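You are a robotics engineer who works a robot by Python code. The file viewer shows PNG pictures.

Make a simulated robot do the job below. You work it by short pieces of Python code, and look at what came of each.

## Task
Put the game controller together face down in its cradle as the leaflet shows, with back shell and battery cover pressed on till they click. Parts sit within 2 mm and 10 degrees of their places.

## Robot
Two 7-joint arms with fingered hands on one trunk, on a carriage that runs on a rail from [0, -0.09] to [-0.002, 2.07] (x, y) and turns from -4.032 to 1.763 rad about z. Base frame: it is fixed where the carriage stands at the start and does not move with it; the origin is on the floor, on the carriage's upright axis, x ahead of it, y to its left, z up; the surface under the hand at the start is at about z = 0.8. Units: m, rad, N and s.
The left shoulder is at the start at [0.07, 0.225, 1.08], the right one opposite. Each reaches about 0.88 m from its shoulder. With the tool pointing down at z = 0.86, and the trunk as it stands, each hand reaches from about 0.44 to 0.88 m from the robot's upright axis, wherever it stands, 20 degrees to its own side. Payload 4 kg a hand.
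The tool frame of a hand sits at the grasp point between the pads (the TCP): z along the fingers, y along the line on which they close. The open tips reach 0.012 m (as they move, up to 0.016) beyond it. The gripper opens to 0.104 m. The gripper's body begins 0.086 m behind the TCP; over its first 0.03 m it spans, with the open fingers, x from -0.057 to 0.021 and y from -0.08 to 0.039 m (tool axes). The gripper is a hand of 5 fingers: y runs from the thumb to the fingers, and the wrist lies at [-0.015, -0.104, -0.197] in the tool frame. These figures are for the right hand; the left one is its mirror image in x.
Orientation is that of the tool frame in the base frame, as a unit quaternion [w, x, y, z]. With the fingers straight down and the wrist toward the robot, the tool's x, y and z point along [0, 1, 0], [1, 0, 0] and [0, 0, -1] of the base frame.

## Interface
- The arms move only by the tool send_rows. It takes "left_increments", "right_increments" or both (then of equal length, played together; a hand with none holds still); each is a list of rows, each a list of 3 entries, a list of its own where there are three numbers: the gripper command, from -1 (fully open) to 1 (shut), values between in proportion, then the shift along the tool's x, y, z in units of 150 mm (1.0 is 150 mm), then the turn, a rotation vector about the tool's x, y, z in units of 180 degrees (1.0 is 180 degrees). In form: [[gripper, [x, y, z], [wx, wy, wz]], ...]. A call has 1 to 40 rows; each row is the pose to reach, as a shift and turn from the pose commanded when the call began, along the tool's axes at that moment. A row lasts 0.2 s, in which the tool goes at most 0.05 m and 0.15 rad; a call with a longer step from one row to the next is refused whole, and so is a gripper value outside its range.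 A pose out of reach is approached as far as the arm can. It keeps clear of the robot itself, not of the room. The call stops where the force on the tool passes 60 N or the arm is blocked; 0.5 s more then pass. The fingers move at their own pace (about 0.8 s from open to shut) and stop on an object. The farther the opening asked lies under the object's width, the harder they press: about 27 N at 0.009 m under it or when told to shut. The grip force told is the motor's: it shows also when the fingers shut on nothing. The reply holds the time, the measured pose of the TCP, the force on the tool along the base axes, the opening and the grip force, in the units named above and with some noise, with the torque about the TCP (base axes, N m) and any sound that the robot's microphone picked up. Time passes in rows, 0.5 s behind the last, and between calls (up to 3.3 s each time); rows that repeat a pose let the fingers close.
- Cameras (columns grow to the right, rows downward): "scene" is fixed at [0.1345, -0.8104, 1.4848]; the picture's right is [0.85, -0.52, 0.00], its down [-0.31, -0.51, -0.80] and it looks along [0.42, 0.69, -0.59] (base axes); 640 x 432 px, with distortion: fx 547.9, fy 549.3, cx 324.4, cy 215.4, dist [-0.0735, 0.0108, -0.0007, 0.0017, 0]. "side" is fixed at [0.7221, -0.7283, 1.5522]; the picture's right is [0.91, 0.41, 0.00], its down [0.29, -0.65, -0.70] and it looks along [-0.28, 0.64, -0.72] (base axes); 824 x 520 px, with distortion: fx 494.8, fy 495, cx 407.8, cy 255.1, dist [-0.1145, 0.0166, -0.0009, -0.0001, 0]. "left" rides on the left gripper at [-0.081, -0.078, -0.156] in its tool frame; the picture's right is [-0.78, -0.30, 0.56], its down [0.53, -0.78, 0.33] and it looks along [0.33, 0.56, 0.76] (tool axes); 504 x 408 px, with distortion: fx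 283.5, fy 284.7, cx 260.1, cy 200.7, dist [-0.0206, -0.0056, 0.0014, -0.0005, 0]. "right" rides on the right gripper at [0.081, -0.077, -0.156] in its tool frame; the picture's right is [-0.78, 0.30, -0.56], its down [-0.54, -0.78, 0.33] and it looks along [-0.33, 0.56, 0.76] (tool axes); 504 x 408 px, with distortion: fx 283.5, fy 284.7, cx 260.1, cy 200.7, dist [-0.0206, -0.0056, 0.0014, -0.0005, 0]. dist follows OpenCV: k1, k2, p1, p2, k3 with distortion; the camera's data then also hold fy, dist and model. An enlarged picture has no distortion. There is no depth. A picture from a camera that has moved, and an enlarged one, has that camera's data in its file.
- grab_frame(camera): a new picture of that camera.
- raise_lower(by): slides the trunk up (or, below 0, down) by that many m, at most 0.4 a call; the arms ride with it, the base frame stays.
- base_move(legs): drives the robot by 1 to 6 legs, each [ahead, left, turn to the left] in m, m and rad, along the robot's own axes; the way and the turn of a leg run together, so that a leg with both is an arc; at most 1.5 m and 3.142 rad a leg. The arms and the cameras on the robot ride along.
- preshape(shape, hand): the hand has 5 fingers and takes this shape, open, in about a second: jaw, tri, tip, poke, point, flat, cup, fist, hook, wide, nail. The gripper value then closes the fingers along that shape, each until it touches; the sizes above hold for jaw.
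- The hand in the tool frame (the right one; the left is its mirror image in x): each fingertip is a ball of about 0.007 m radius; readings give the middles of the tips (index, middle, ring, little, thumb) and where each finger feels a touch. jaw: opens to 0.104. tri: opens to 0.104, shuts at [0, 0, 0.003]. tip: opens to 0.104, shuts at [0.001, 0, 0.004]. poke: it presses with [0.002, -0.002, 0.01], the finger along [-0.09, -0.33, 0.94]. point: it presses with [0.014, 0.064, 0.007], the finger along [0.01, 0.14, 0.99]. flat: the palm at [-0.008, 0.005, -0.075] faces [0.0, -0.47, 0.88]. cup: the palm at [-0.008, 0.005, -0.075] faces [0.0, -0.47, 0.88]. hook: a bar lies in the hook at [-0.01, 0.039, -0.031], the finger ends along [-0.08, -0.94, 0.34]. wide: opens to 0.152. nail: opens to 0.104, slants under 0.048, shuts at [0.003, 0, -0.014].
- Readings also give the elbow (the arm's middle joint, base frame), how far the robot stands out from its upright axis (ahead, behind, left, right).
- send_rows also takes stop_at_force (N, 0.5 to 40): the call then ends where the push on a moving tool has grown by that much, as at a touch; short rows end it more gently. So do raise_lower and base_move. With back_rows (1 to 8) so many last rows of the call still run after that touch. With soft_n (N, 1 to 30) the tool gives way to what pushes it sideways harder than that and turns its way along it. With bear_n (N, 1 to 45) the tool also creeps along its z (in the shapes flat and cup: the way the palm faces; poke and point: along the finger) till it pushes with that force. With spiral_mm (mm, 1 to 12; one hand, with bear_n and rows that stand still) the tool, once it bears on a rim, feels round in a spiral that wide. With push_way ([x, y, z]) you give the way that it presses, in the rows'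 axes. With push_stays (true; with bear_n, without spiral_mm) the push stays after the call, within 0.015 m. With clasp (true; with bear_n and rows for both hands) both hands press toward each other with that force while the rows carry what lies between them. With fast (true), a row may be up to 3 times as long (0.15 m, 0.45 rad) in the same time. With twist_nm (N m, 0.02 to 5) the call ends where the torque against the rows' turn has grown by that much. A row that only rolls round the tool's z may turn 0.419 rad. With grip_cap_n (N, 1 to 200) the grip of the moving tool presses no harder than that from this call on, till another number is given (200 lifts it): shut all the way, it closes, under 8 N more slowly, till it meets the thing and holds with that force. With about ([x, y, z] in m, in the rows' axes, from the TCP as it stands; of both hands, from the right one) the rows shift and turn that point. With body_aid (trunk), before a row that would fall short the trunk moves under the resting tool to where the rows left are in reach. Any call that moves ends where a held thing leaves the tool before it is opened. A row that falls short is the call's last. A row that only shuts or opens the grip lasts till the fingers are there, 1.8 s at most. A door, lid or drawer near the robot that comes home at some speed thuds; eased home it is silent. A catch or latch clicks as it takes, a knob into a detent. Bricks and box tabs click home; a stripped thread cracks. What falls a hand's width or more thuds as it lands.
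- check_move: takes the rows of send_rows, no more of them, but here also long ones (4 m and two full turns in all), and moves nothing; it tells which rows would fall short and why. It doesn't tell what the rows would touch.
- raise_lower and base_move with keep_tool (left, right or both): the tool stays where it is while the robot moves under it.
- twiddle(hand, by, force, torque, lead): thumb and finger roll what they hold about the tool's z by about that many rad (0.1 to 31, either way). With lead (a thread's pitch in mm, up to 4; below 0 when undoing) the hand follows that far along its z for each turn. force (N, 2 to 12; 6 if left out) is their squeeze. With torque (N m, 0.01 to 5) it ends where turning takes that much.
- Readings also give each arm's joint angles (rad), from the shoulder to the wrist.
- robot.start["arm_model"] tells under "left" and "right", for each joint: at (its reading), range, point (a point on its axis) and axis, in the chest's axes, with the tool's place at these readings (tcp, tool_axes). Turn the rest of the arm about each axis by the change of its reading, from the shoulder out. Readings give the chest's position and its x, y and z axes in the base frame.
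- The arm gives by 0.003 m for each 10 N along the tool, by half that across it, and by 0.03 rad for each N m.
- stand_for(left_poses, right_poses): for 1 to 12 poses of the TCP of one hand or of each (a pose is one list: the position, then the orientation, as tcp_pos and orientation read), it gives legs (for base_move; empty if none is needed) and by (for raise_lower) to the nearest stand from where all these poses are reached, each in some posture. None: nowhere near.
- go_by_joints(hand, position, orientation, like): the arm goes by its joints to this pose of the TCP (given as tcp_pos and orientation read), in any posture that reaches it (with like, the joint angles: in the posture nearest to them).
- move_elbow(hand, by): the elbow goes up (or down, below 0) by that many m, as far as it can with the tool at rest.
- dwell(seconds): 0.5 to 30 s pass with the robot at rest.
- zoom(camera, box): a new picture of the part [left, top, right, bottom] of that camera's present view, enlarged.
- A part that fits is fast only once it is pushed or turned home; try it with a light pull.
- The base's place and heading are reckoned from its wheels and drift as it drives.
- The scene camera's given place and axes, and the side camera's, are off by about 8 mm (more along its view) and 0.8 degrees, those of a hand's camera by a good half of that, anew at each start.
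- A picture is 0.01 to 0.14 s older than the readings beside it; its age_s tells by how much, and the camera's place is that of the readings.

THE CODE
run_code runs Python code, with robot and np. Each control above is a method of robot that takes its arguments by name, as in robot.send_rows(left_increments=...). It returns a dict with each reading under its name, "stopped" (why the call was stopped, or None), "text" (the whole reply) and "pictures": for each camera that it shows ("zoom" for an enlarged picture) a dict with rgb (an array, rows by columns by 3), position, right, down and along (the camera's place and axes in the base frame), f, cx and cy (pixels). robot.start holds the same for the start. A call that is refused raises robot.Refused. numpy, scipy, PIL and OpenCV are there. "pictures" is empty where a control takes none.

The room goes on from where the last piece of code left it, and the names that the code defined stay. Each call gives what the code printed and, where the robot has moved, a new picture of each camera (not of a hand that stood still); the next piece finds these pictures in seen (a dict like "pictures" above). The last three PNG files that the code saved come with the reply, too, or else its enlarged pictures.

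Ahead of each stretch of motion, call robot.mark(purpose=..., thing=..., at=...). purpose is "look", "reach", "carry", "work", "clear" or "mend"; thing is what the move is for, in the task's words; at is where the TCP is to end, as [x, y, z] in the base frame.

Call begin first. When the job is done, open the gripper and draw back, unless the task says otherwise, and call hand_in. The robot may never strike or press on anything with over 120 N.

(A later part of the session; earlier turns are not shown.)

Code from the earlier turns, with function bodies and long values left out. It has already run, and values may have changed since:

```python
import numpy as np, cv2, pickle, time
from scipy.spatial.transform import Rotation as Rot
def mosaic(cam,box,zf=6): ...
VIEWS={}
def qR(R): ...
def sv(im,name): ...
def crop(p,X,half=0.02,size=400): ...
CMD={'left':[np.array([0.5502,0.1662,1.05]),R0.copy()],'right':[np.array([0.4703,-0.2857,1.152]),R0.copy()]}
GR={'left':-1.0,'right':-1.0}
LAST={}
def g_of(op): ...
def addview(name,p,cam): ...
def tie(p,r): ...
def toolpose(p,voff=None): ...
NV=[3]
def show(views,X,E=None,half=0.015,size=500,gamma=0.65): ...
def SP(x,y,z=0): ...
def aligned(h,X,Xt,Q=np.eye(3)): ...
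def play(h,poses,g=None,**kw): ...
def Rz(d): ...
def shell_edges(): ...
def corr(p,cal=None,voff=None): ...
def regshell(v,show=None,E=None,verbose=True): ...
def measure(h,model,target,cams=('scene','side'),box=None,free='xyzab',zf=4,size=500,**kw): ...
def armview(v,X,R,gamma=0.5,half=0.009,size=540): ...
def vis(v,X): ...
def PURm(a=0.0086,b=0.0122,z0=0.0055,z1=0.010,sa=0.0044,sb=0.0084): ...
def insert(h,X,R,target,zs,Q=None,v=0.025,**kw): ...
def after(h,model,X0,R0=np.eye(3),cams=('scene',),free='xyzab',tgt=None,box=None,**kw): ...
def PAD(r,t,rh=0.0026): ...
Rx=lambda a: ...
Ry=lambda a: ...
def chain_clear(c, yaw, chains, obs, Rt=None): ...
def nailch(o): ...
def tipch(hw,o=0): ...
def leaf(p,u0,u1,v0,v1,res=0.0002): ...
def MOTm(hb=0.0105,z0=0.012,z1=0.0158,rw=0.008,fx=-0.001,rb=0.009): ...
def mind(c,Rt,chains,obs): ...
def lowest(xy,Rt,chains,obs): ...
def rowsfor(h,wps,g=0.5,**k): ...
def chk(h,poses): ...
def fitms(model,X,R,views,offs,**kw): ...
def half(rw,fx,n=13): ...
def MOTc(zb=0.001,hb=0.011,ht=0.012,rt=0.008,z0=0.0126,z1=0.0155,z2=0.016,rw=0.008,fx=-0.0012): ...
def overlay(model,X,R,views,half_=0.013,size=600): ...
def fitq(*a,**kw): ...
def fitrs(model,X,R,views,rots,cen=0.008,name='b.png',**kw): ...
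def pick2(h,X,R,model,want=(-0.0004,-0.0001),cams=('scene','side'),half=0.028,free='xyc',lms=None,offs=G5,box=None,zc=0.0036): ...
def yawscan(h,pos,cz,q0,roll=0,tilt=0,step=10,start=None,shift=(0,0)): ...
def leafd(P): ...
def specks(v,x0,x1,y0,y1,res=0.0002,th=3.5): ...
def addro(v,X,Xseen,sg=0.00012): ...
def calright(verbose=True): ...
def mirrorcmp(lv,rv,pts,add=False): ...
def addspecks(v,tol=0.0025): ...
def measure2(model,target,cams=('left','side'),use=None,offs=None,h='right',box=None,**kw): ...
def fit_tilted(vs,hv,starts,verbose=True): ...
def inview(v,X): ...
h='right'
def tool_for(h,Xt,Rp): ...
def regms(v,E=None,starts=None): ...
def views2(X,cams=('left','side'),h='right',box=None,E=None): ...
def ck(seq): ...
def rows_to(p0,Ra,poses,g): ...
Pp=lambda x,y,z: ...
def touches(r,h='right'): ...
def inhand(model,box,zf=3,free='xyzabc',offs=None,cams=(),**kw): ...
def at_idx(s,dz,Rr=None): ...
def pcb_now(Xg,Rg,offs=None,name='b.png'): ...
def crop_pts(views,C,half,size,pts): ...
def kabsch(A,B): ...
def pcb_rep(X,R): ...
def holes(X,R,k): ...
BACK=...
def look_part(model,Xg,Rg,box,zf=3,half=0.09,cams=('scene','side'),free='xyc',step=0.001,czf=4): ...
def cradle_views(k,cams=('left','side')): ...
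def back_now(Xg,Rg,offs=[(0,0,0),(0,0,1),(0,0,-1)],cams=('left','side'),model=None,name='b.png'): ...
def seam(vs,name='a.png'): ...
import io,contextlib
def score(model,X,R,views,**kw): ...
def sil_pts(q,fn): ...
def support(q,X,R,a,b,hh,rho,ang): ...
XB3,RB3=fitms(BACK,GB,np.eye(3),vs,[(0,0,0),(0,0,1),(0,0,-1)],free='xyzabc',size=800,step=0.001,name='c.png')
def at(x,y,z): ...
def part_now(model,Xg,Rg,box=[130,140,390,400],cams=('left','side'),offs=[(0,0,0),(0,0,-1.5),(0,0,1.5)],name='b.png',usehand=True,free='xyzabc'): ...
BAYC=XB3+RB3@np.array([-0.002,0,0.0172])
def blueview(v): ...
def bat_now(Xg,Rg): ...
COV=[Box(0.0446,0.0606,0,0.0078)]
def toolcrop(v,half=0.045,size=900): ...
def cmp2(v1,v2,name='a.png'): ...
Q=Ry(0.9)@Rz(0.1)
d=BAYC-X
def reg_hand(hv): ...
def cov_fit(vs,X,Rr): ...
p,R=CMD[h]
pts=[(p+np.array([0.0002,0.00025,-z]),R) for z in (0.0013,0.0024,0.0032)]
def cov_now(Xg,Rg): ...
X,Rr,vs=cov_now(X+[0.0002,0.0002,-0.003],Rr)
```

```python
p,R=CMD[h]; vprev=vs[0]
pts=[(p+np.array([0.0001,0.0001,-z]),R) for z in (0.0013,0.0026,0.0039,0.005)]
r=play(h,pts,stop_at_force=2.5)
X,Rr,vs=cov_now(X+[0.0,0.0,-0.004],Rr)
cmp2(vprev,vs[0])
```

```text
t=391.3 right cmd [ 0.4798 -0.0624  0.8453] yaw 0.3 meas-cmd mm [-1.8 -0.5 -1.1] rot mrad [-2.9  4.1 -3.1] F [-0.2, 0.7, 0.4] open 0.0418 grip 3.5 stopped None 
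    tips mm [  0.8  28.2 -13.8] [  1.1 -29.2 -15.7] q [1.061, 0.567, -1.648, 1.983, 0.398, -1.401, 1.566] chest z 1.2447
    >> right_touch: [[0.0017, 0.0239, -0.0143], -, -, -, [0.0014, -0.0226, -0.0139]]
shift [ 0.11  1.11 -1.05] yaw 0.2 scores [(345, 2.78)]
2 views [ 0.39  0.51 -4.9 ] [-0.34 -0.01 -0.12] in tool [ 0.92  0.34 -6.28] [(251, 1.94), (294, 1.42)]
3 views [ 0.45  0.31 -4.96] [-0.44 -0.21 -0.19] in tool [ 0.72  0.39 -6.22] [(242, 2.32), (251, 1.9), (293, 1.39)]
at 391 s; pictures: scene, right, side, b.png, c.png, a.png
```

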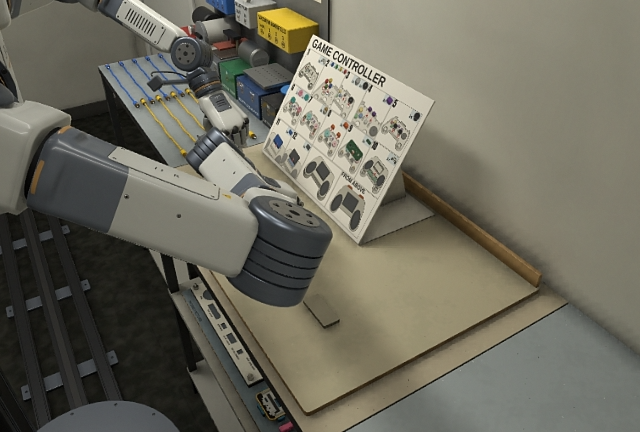

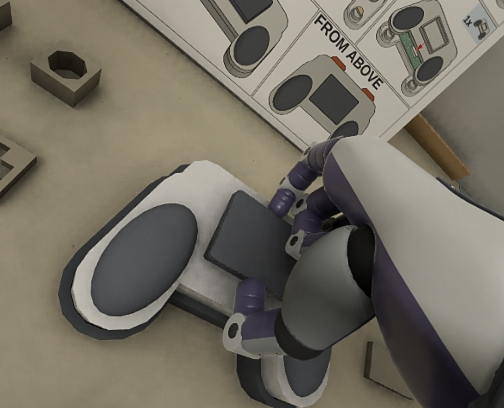

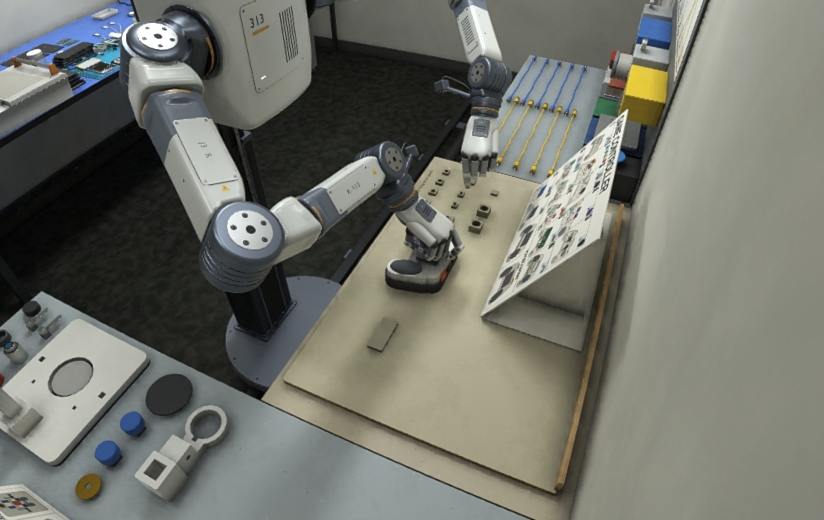

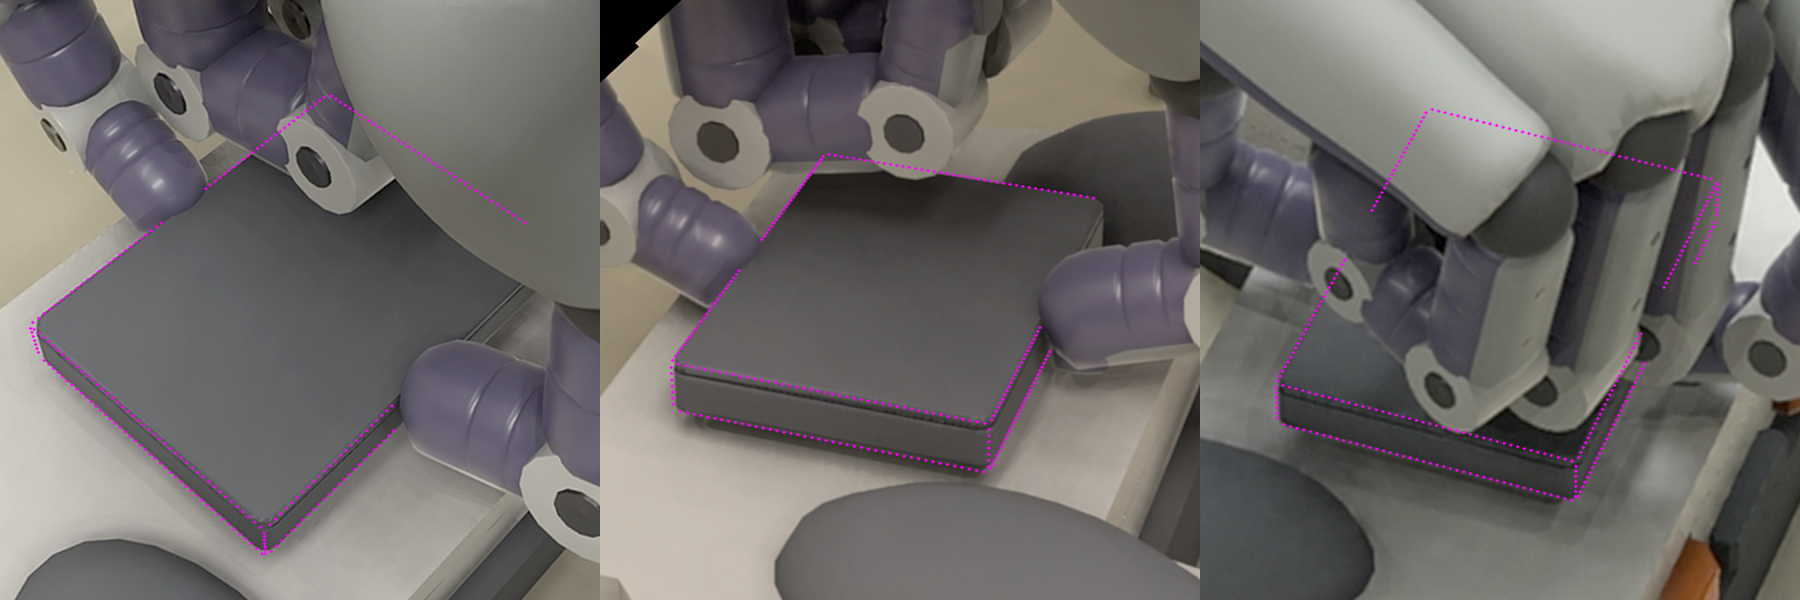

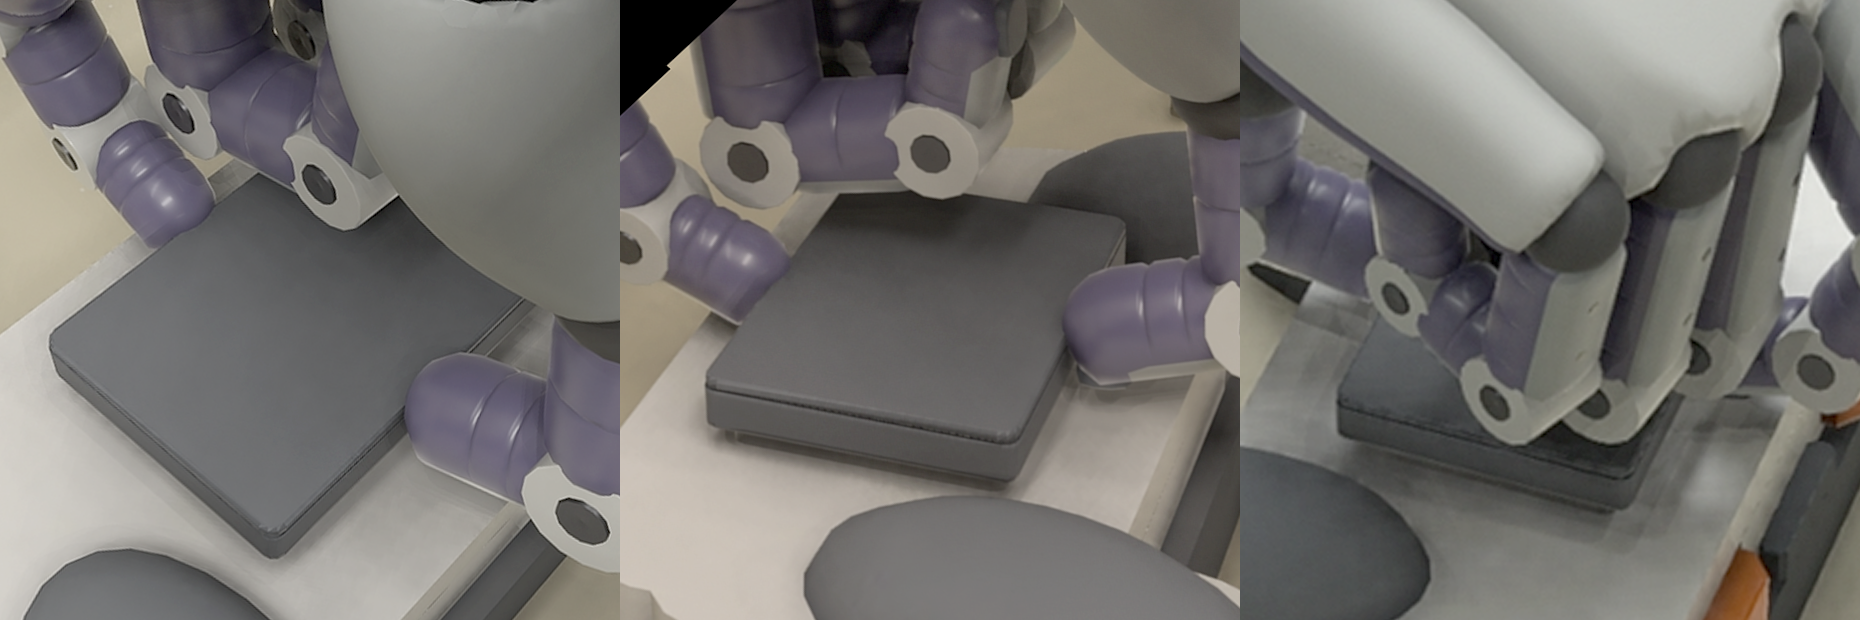

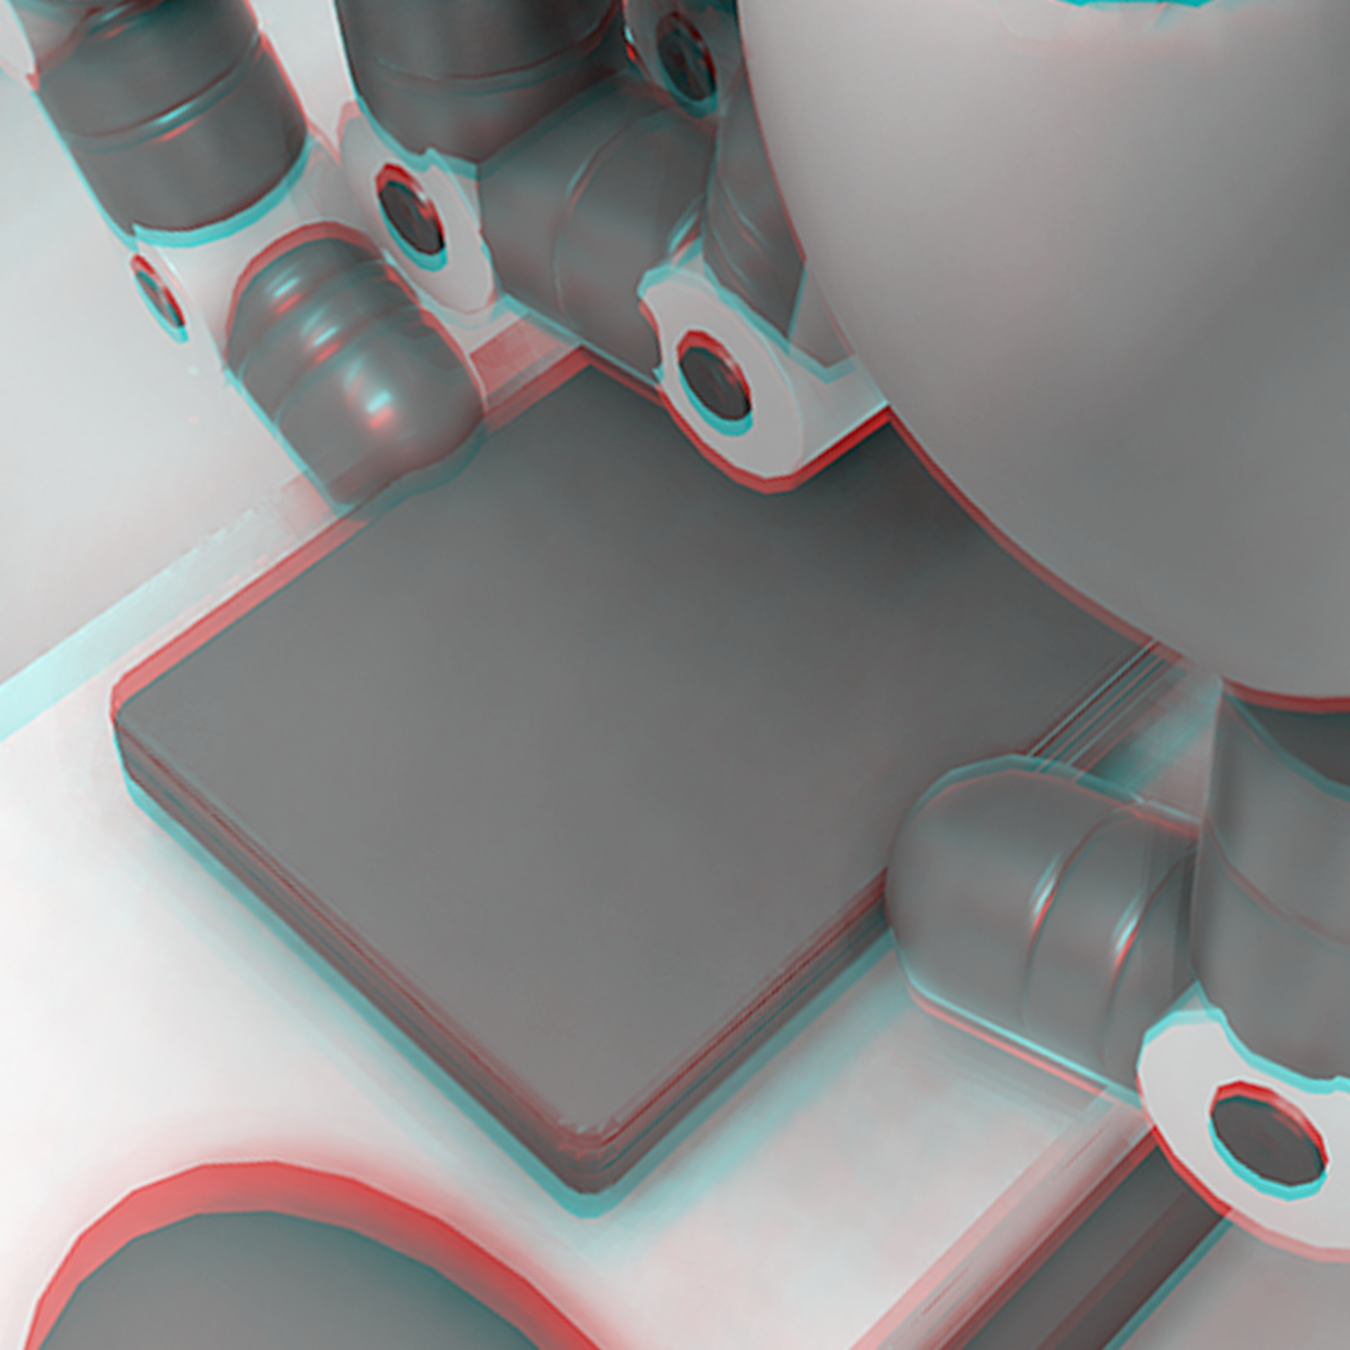

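```python
p,R=CMD[h]; print(p,GR[h])
q=p+np.array([0.0005,-0.0015,0.012])
robot.mark(purpose='work',thing='battery cover',at=[float(q[0]),float(q[1]),float(q[2]-0.005)])
poses=[(p,R),(p+[0,0,0.005],R),(p+[0.0002,-0.0005,0.010],R),(q,R),(q,R)]
r=play(h,poses,[g_of(0.049)]*4+[g_of(0.014)])
X,Rr,vs=cov_now(X,Rr)
t,Rt=toolpose(VIEWS[vs[0]]); t=t-VIEWS[vs[0]]['shift']
print('tips in cover',((t+np.array(r['right_fingertips'])@Rt.T-X)@Rr*1e3).round(1).tolist())
```

```text
[ 0.4798 -0.0624  0.8453] 1.0
t=394.8 right cmd [ 0.4803 -0.0639  0.8573] yaw 0.3 meas-cmd mm [-2.4 -1.2 -0.1] rot mrad [-2.9  4.1 -3.1] F [0.0, 0.1, 0.6] open 0.0138 grip 0.0 stopped None 
    tips mm [  2.8  13.2 -14.2] [  1.9 -16.2 -14.4] q [1.075, 0.574, -1.632, 2.005, 0.419, -1.421, 1.555] chest z 1.2446
shift [-0.16  0.29 -0.05] yaw 0.2 scores [(392, 2.96)]
2 views [ 0.32  0.35 -4.77] [-0.18  0.02  0.09] in tool [2.01 0.16 5.08] [(271, 1.82), (270, 1.7)]
3 views [ 0.36  0.25 -4.77] [-0.25 -0.11 -0.04] in tool [1.91 0.19 5.08] [(232, 2.76), (270, 1.78), (271, 1.68)]
tips in cover [[13.4, 0.9, 19.0], [-3.2, -10.7, 53.0], [-5.1, -27.4, 61.3], [-6.3, -37.6, 67.0], [-16.0, -0.1, 19.8]]
at 395 s; pictures: scene, right, side, b.png, c.png
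```

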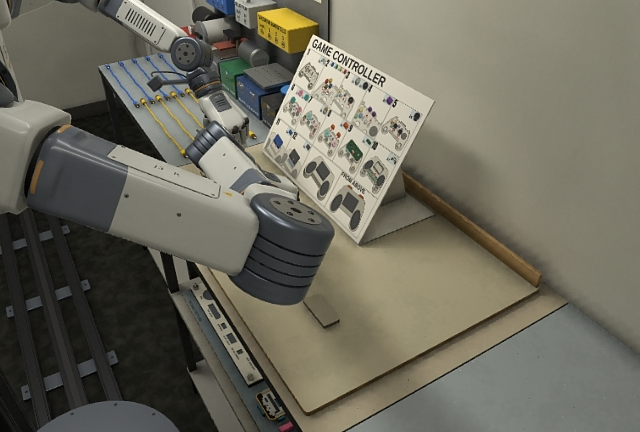

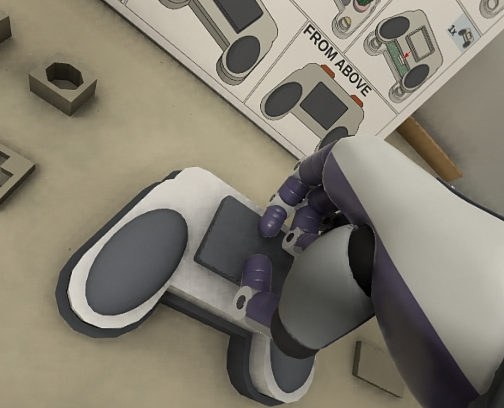

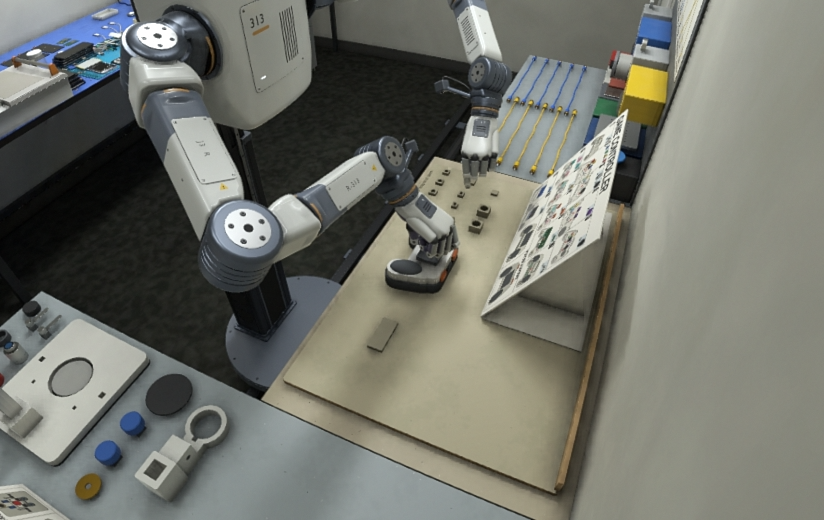

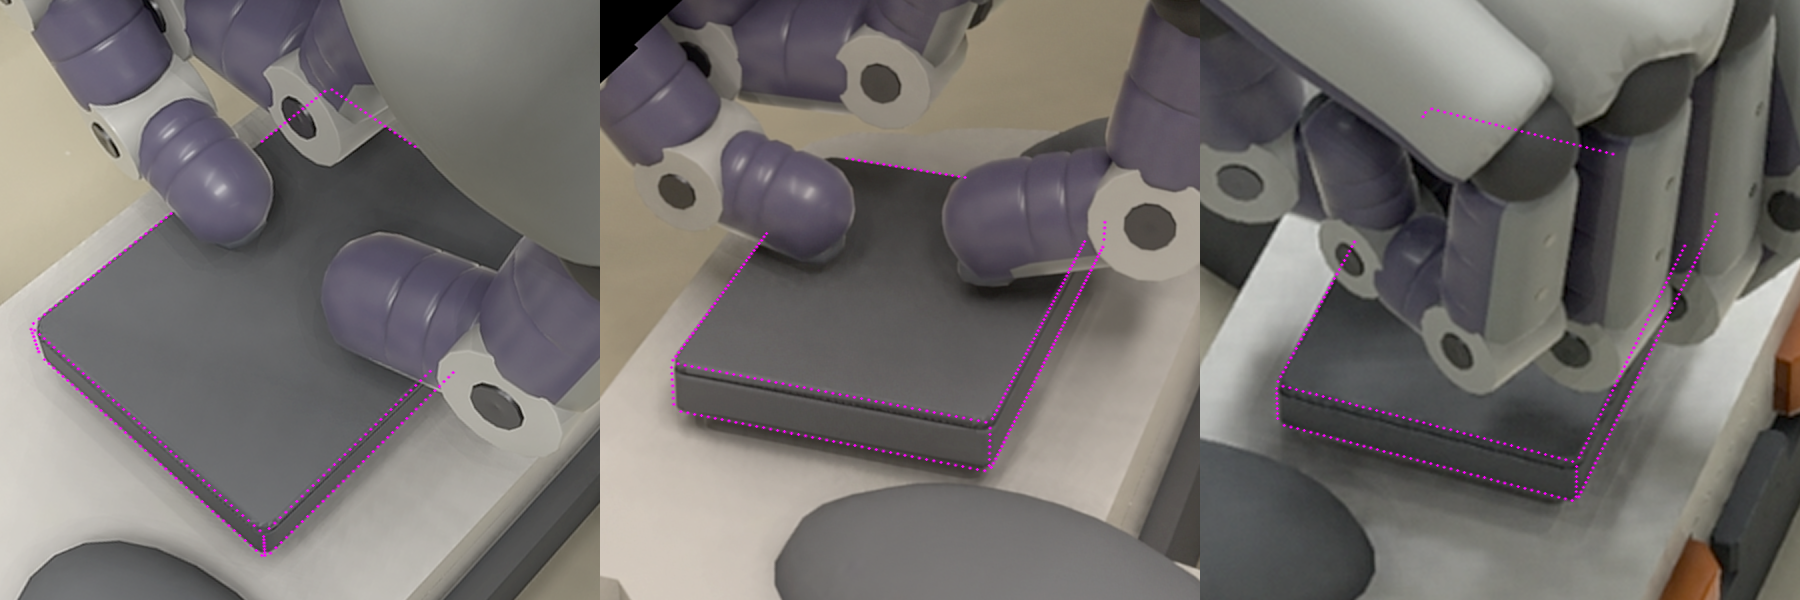

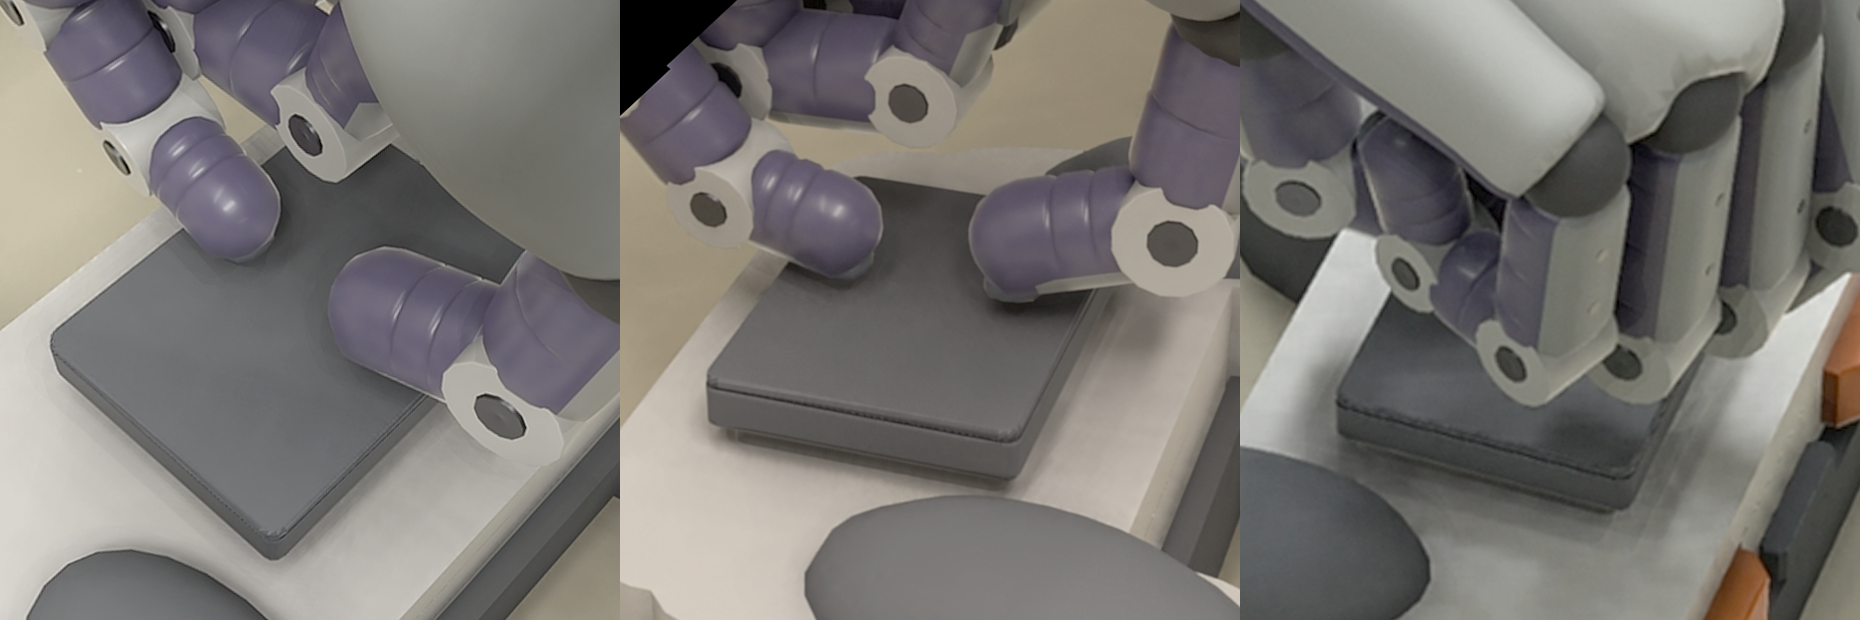

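```python
p,R=CMD[h]; PPRESS=p.copy()
poses=[(p+np.array([0.001,-0.0005,-0.0025-0.002*i]),R) for i in range(8)]
r=play(h,poses,stop_at_force=22)
print([l for l in r['text'].split('\n') if 'heard' in l or 'right_ft' in l])
X,Rr,vs=cov_now(X+[0,0,-0.0015],Rr)
```

```text
t=396.9 right cmd [ 0.4813 -0.0644  0.8408] yaw 0.3 meas-cmd mm [-0.2 -0.8 10.1] rot mrad [  7.  -14.3  -3.2] F [-1.8, -3.1, 18.5] open 0.0144 grip 0.0 stopped None 
    tips mm [  3.1  12.9 -14.8] [  2.6 -15.3 -15.9] q [1.058, 0.578, -1.634, 1.988, 0.387, -1.396, 1.559] chest z 1.2443
    >> right_touch: [[0.006, 0.0169, -0.0082], -, -, -, [0.0011, -0.0129, -0.0085]] | heard: snap
['right_ft_force: [-1.8, -3.1, 18.5]', 'right_ft_torque: [0.09, -0.21, -0.03]', 'heard: snap']
shift [ 0.94  0.65 -0.68] yaw 0.2 scores [(391, 3.02)]
2 views [ 1.86  0.56 -7.04] [-1.06  0.35 -0.6 ] in tool [ 2.9  -0.78  1.68] [(269, 2.1), (255, 1.25)]
3 views [ 0.14  1.88 -6.17] [-0.77 -0.4  -0.14] in tool [ 4.23 -2.5   0.82] [(235, 2.33), (275, 1.58), (242, 1.2)]
at 397 s; pictures: scene, right, side, b.png, c.png
```

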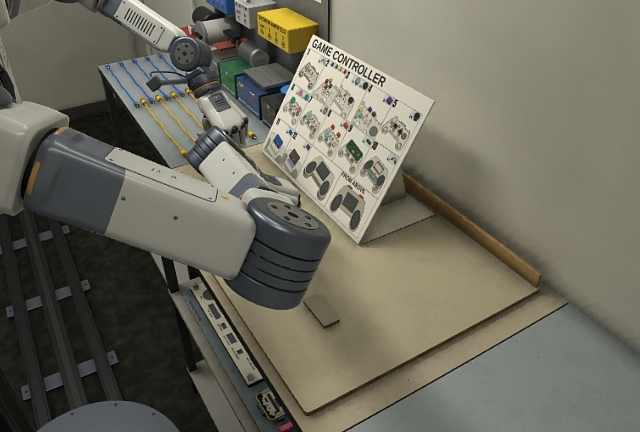

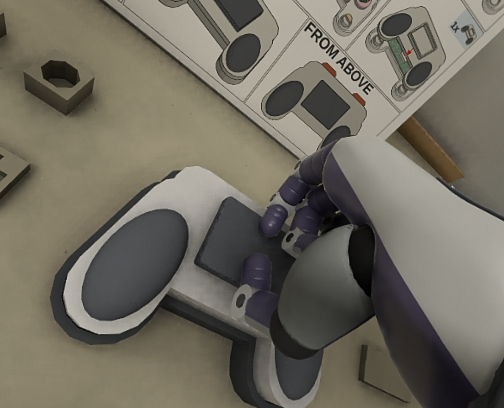

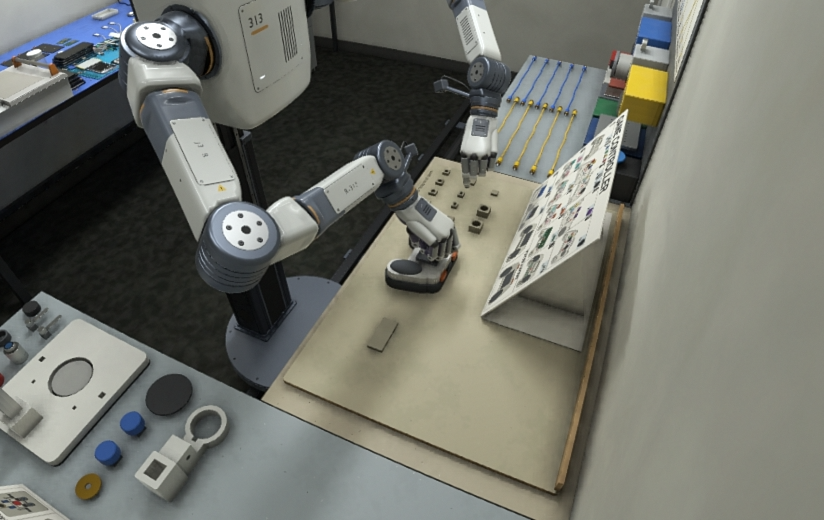

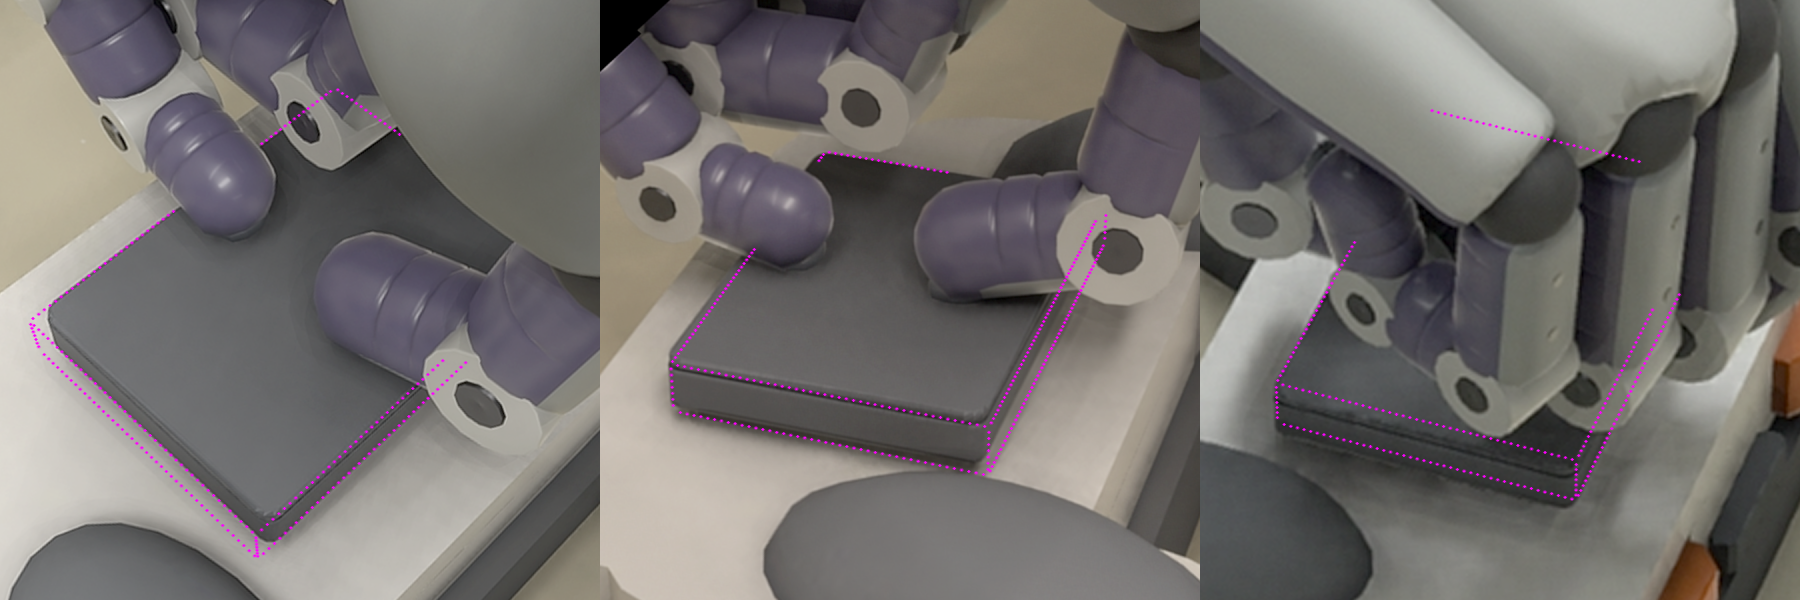

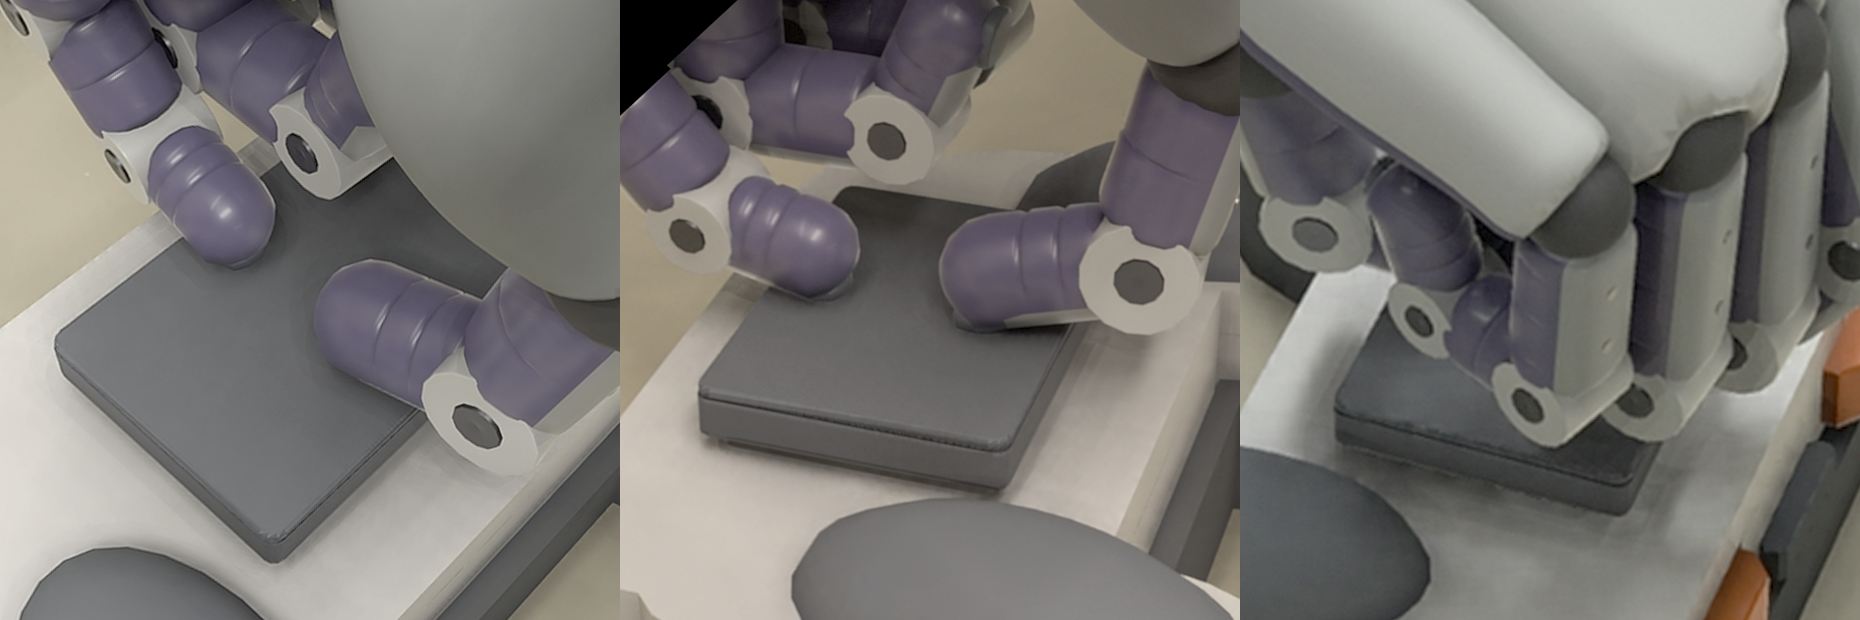

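```python
p,R=CMD[h]; g0=np.array([0.4798,-0.0628,0.8553])
robot.mark(purpose='work',thing='battery cover (light pull to check the clicks)',at=[0.4798,-0.0628,0.8445])
poses=[(np.array([p[0],p[1],0.847]),R),(np.array([p[0]-0.0004,p[1]+0.0005,0.853]),R),(g0,R),(g0,R)]
r=play(h,poses,[GR[h]]*2+[g_of(0.03),g_of(0.0495)])
X,Rr,vs=cov_now(BAYC+[0,0,-0.0058],RB3)
t,Rt=toolpose(VIEWS[vs[0]]); t=t-VIEWS[vs[0]]['shift']
print('tips in cover',((t+np.array(r['right_fingertips'])[[0,4]]@Rt.T-X)@Rr*1e3).round(1).tolist())
```

```text
t=398.4 right cmd [ 0.4798 -0.0628  0.8553] yaw 0.3 meas-cmd mm [-1.9 -0.7  1. ] rot mrad [-0.1  4.1 -3.1] F [1.3, -0.2, 0.6] open 0.0493 grip 0.0 stopped None 
    tips mm [  0.2  31.6 -12.5] [  1.5 -32.5 -13.9] q [1.077, 0.574, -1.641, 2.004, 0.415, -1.417, 1.564] chest z 1.2455
shift [0.8  1.21 1.21] yaw 0.2 scores [(354, 2.99)]
2 views [ 0.29  0.47 -6.76] [-1.02 -0.01 -0.28] in tool [1.92 1.37 4.8 ] [(291, 2.35), (297, 1.4)]
3 views [ 0.11  0.06 -6.18] [ 0.65 -0.28  0.31] in tool [1.51 1.18 4.24] [(264, 2.88), (289, 2.06), (302, 1.34)]
tips in cover [[30.8, -1.3, 16.1], [-33.3, 0.4, 18.9]]
at 398 s; pictures: scene, right, side, b.png, c.png
```

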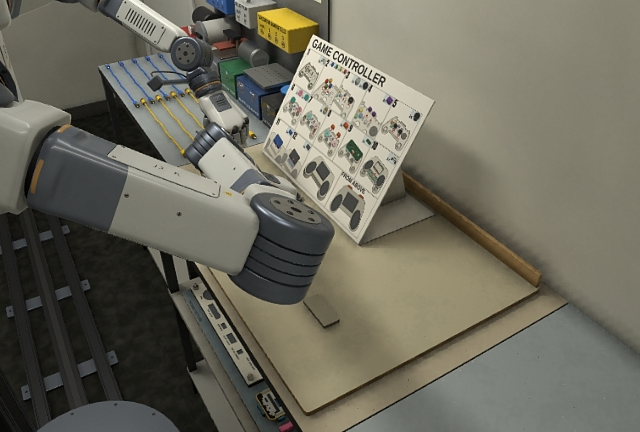

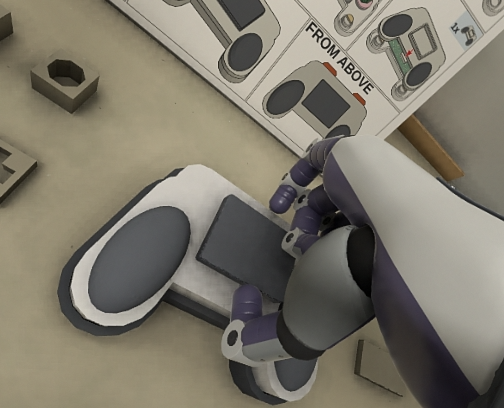

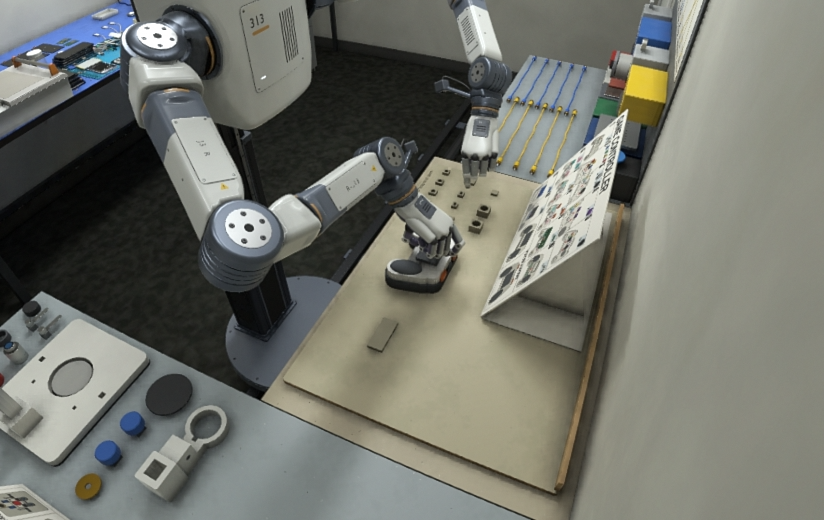

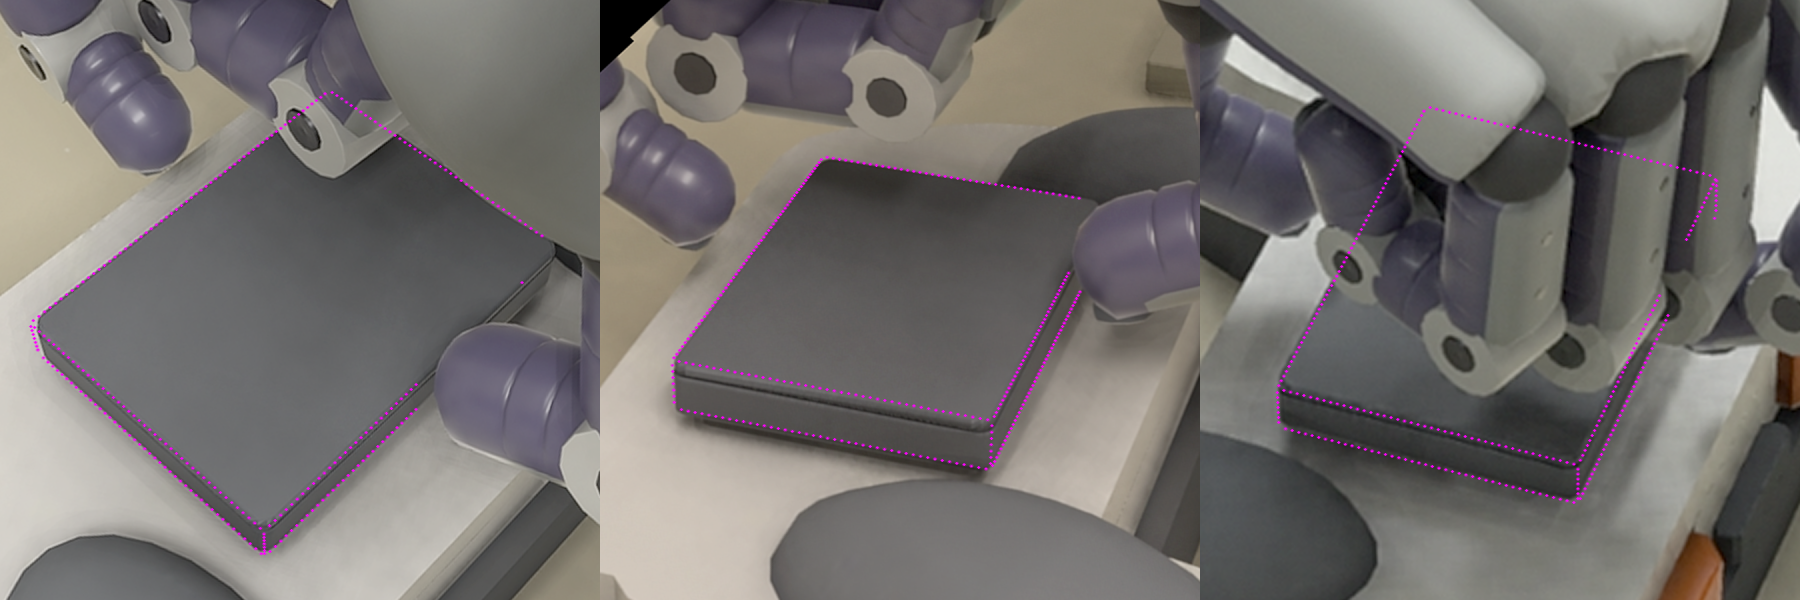

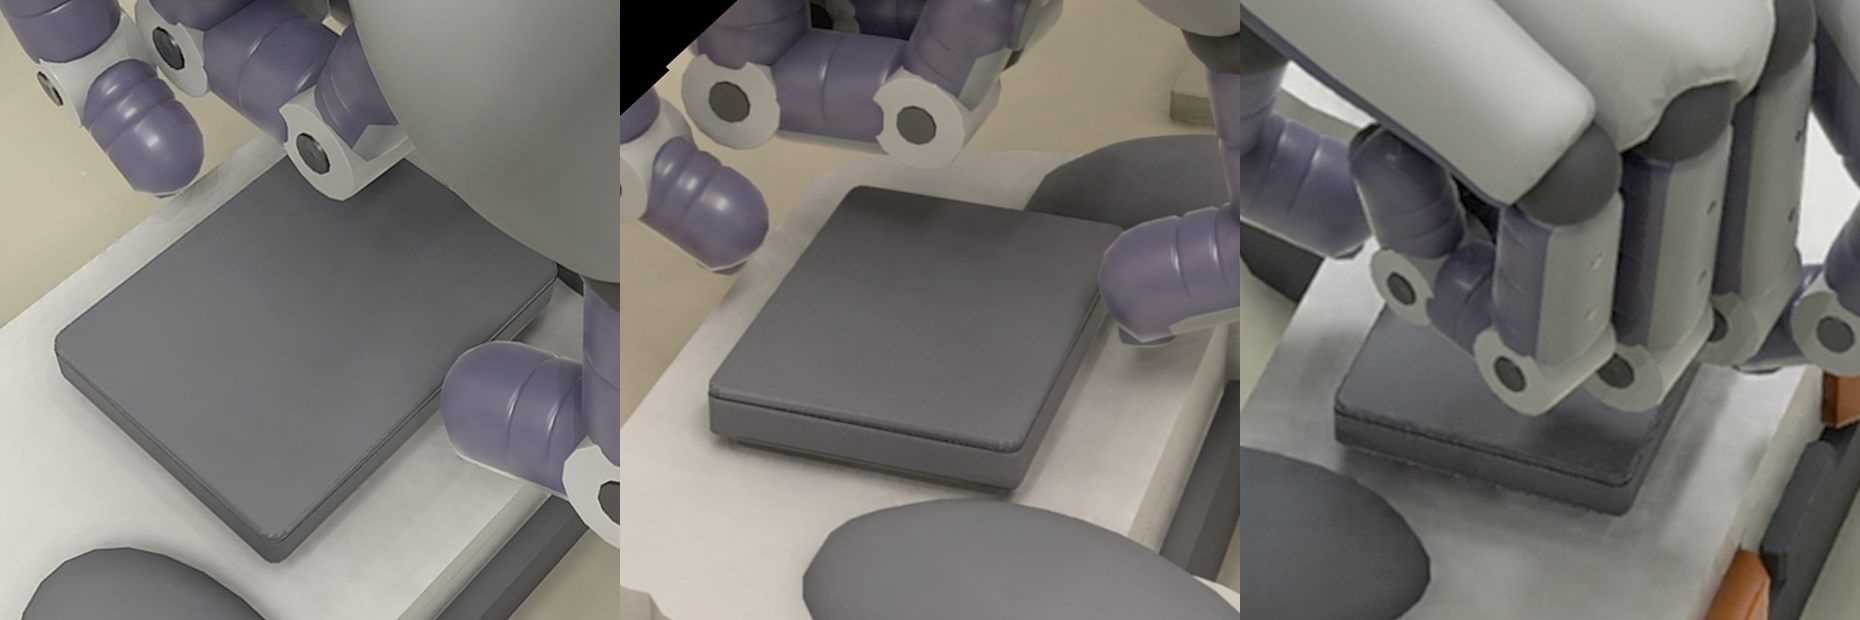

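```python
p,R=CMD[h]; q=p+np.array([0.0005,0.0002,0])
zs=[0.852,0.848,0.8452,0.8437,0.8429,0.8429]
r=play(h,[(np.array([q[0],q[1],z]),R) for z in zs]+[(np.array([q[0],q[1],0.8429]),R)],[GR[h]]*3+[g_of(0.0462)]*3+[1.0],grip_cap_n=6)
kA=NV[0]; NV[0]+=1; vsA=cradle_views(kA,('left','side'))
p,R=CMD[h]; PGRIP=p.copy()
r=play(h,[(p+[0,0,z],R) for z in (0.0012,0.0024,0.0035,0.0035,0.0035)],stop_at_force=5)
print([l for l in r['text'].split('\n') if 'heard' in l or 'right_ft' in l or 'right_mean' in l])
kB=NV[0]; NV[0]+=1; vsB=cradle_views(kB,('left','side'))
def rg(v1,v2,C,half=0.1,size=1000):
    A,B=[(cv2.cvtColor(crop(VIEWS[v],C,half,size)['rgb'],cv2.COLOR_RGB2GRAY)/255.)**0.7*255 for v in (v1,v2)]
    return np.stack([A,B,B],-1).astype(np.uint8)
sv(np.hstack([rg(a,b,SP(-15,0,12),0.09,950) for a,b in zip(vsA,vsB)]),'a.png')
seam([None]+vsB,'b.png')
```

```text
t=400.3 right cmd [ 0.4803 -0.0626  0.8429] yaw 0.3 meas-cmd mm [-2.4 -0.   0.7] rot mrad [-0.1  4.1 -3.1] F [-0.4, -1.6, -0.1] open 0.0416 grip 6.3 stopped None 
    tips mm [  2.   27.2 -14.2] [  0.9 -27.6 -15.2] q [1.056, 0.565, -1.649, 1.977, 0.391, -1.398, 1.567] chest z 1.2455
    >> left_mean force: [-0.08, -0.06, -0.26] | right_mean force: [-0.13, -0.49, 0.37] | right_touch: [[0.0011, 0.0226, -0.0135], -, -, -, [0.0016, -0.0224, -0.0153]]
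t=401.5 right cmd [ 0.4803 -0.0626  0.8464] yaw 0.3 meas-cmd mm [-2.  -0.8 -1. ] rot mrad [-0.1  4.1 -0.3] F [-1.2, 1.3, -1.5] open 0.0413 grip 6.3 stopped None 
    tips mm [  2.   27.2 -14.2] [  0.9 -27.6 -15.2] q [1.059, 0.569, -1.646, 1.983, 0.398, -1.4, 1.562] chest z 1.2455
    >> left_mean force: [-0.29, 0.16, -0.44] | right_mean force: [-1.98, 0.07, -1.43] | right_touch: [[0.0008, 0.0228, -0.0138], -, -, -, [0.0006, -0.0217, -0.0155]]
['right_ft_force: [-1.2, 1.3, -1.5]', 'right_mean force: [-1.98, 0.07, -1.43]', 'right_ft_torque: [-0.01, -0.03, 0.0]']
at 402 s; pictures: scene, right, side, a.png, b.png
```

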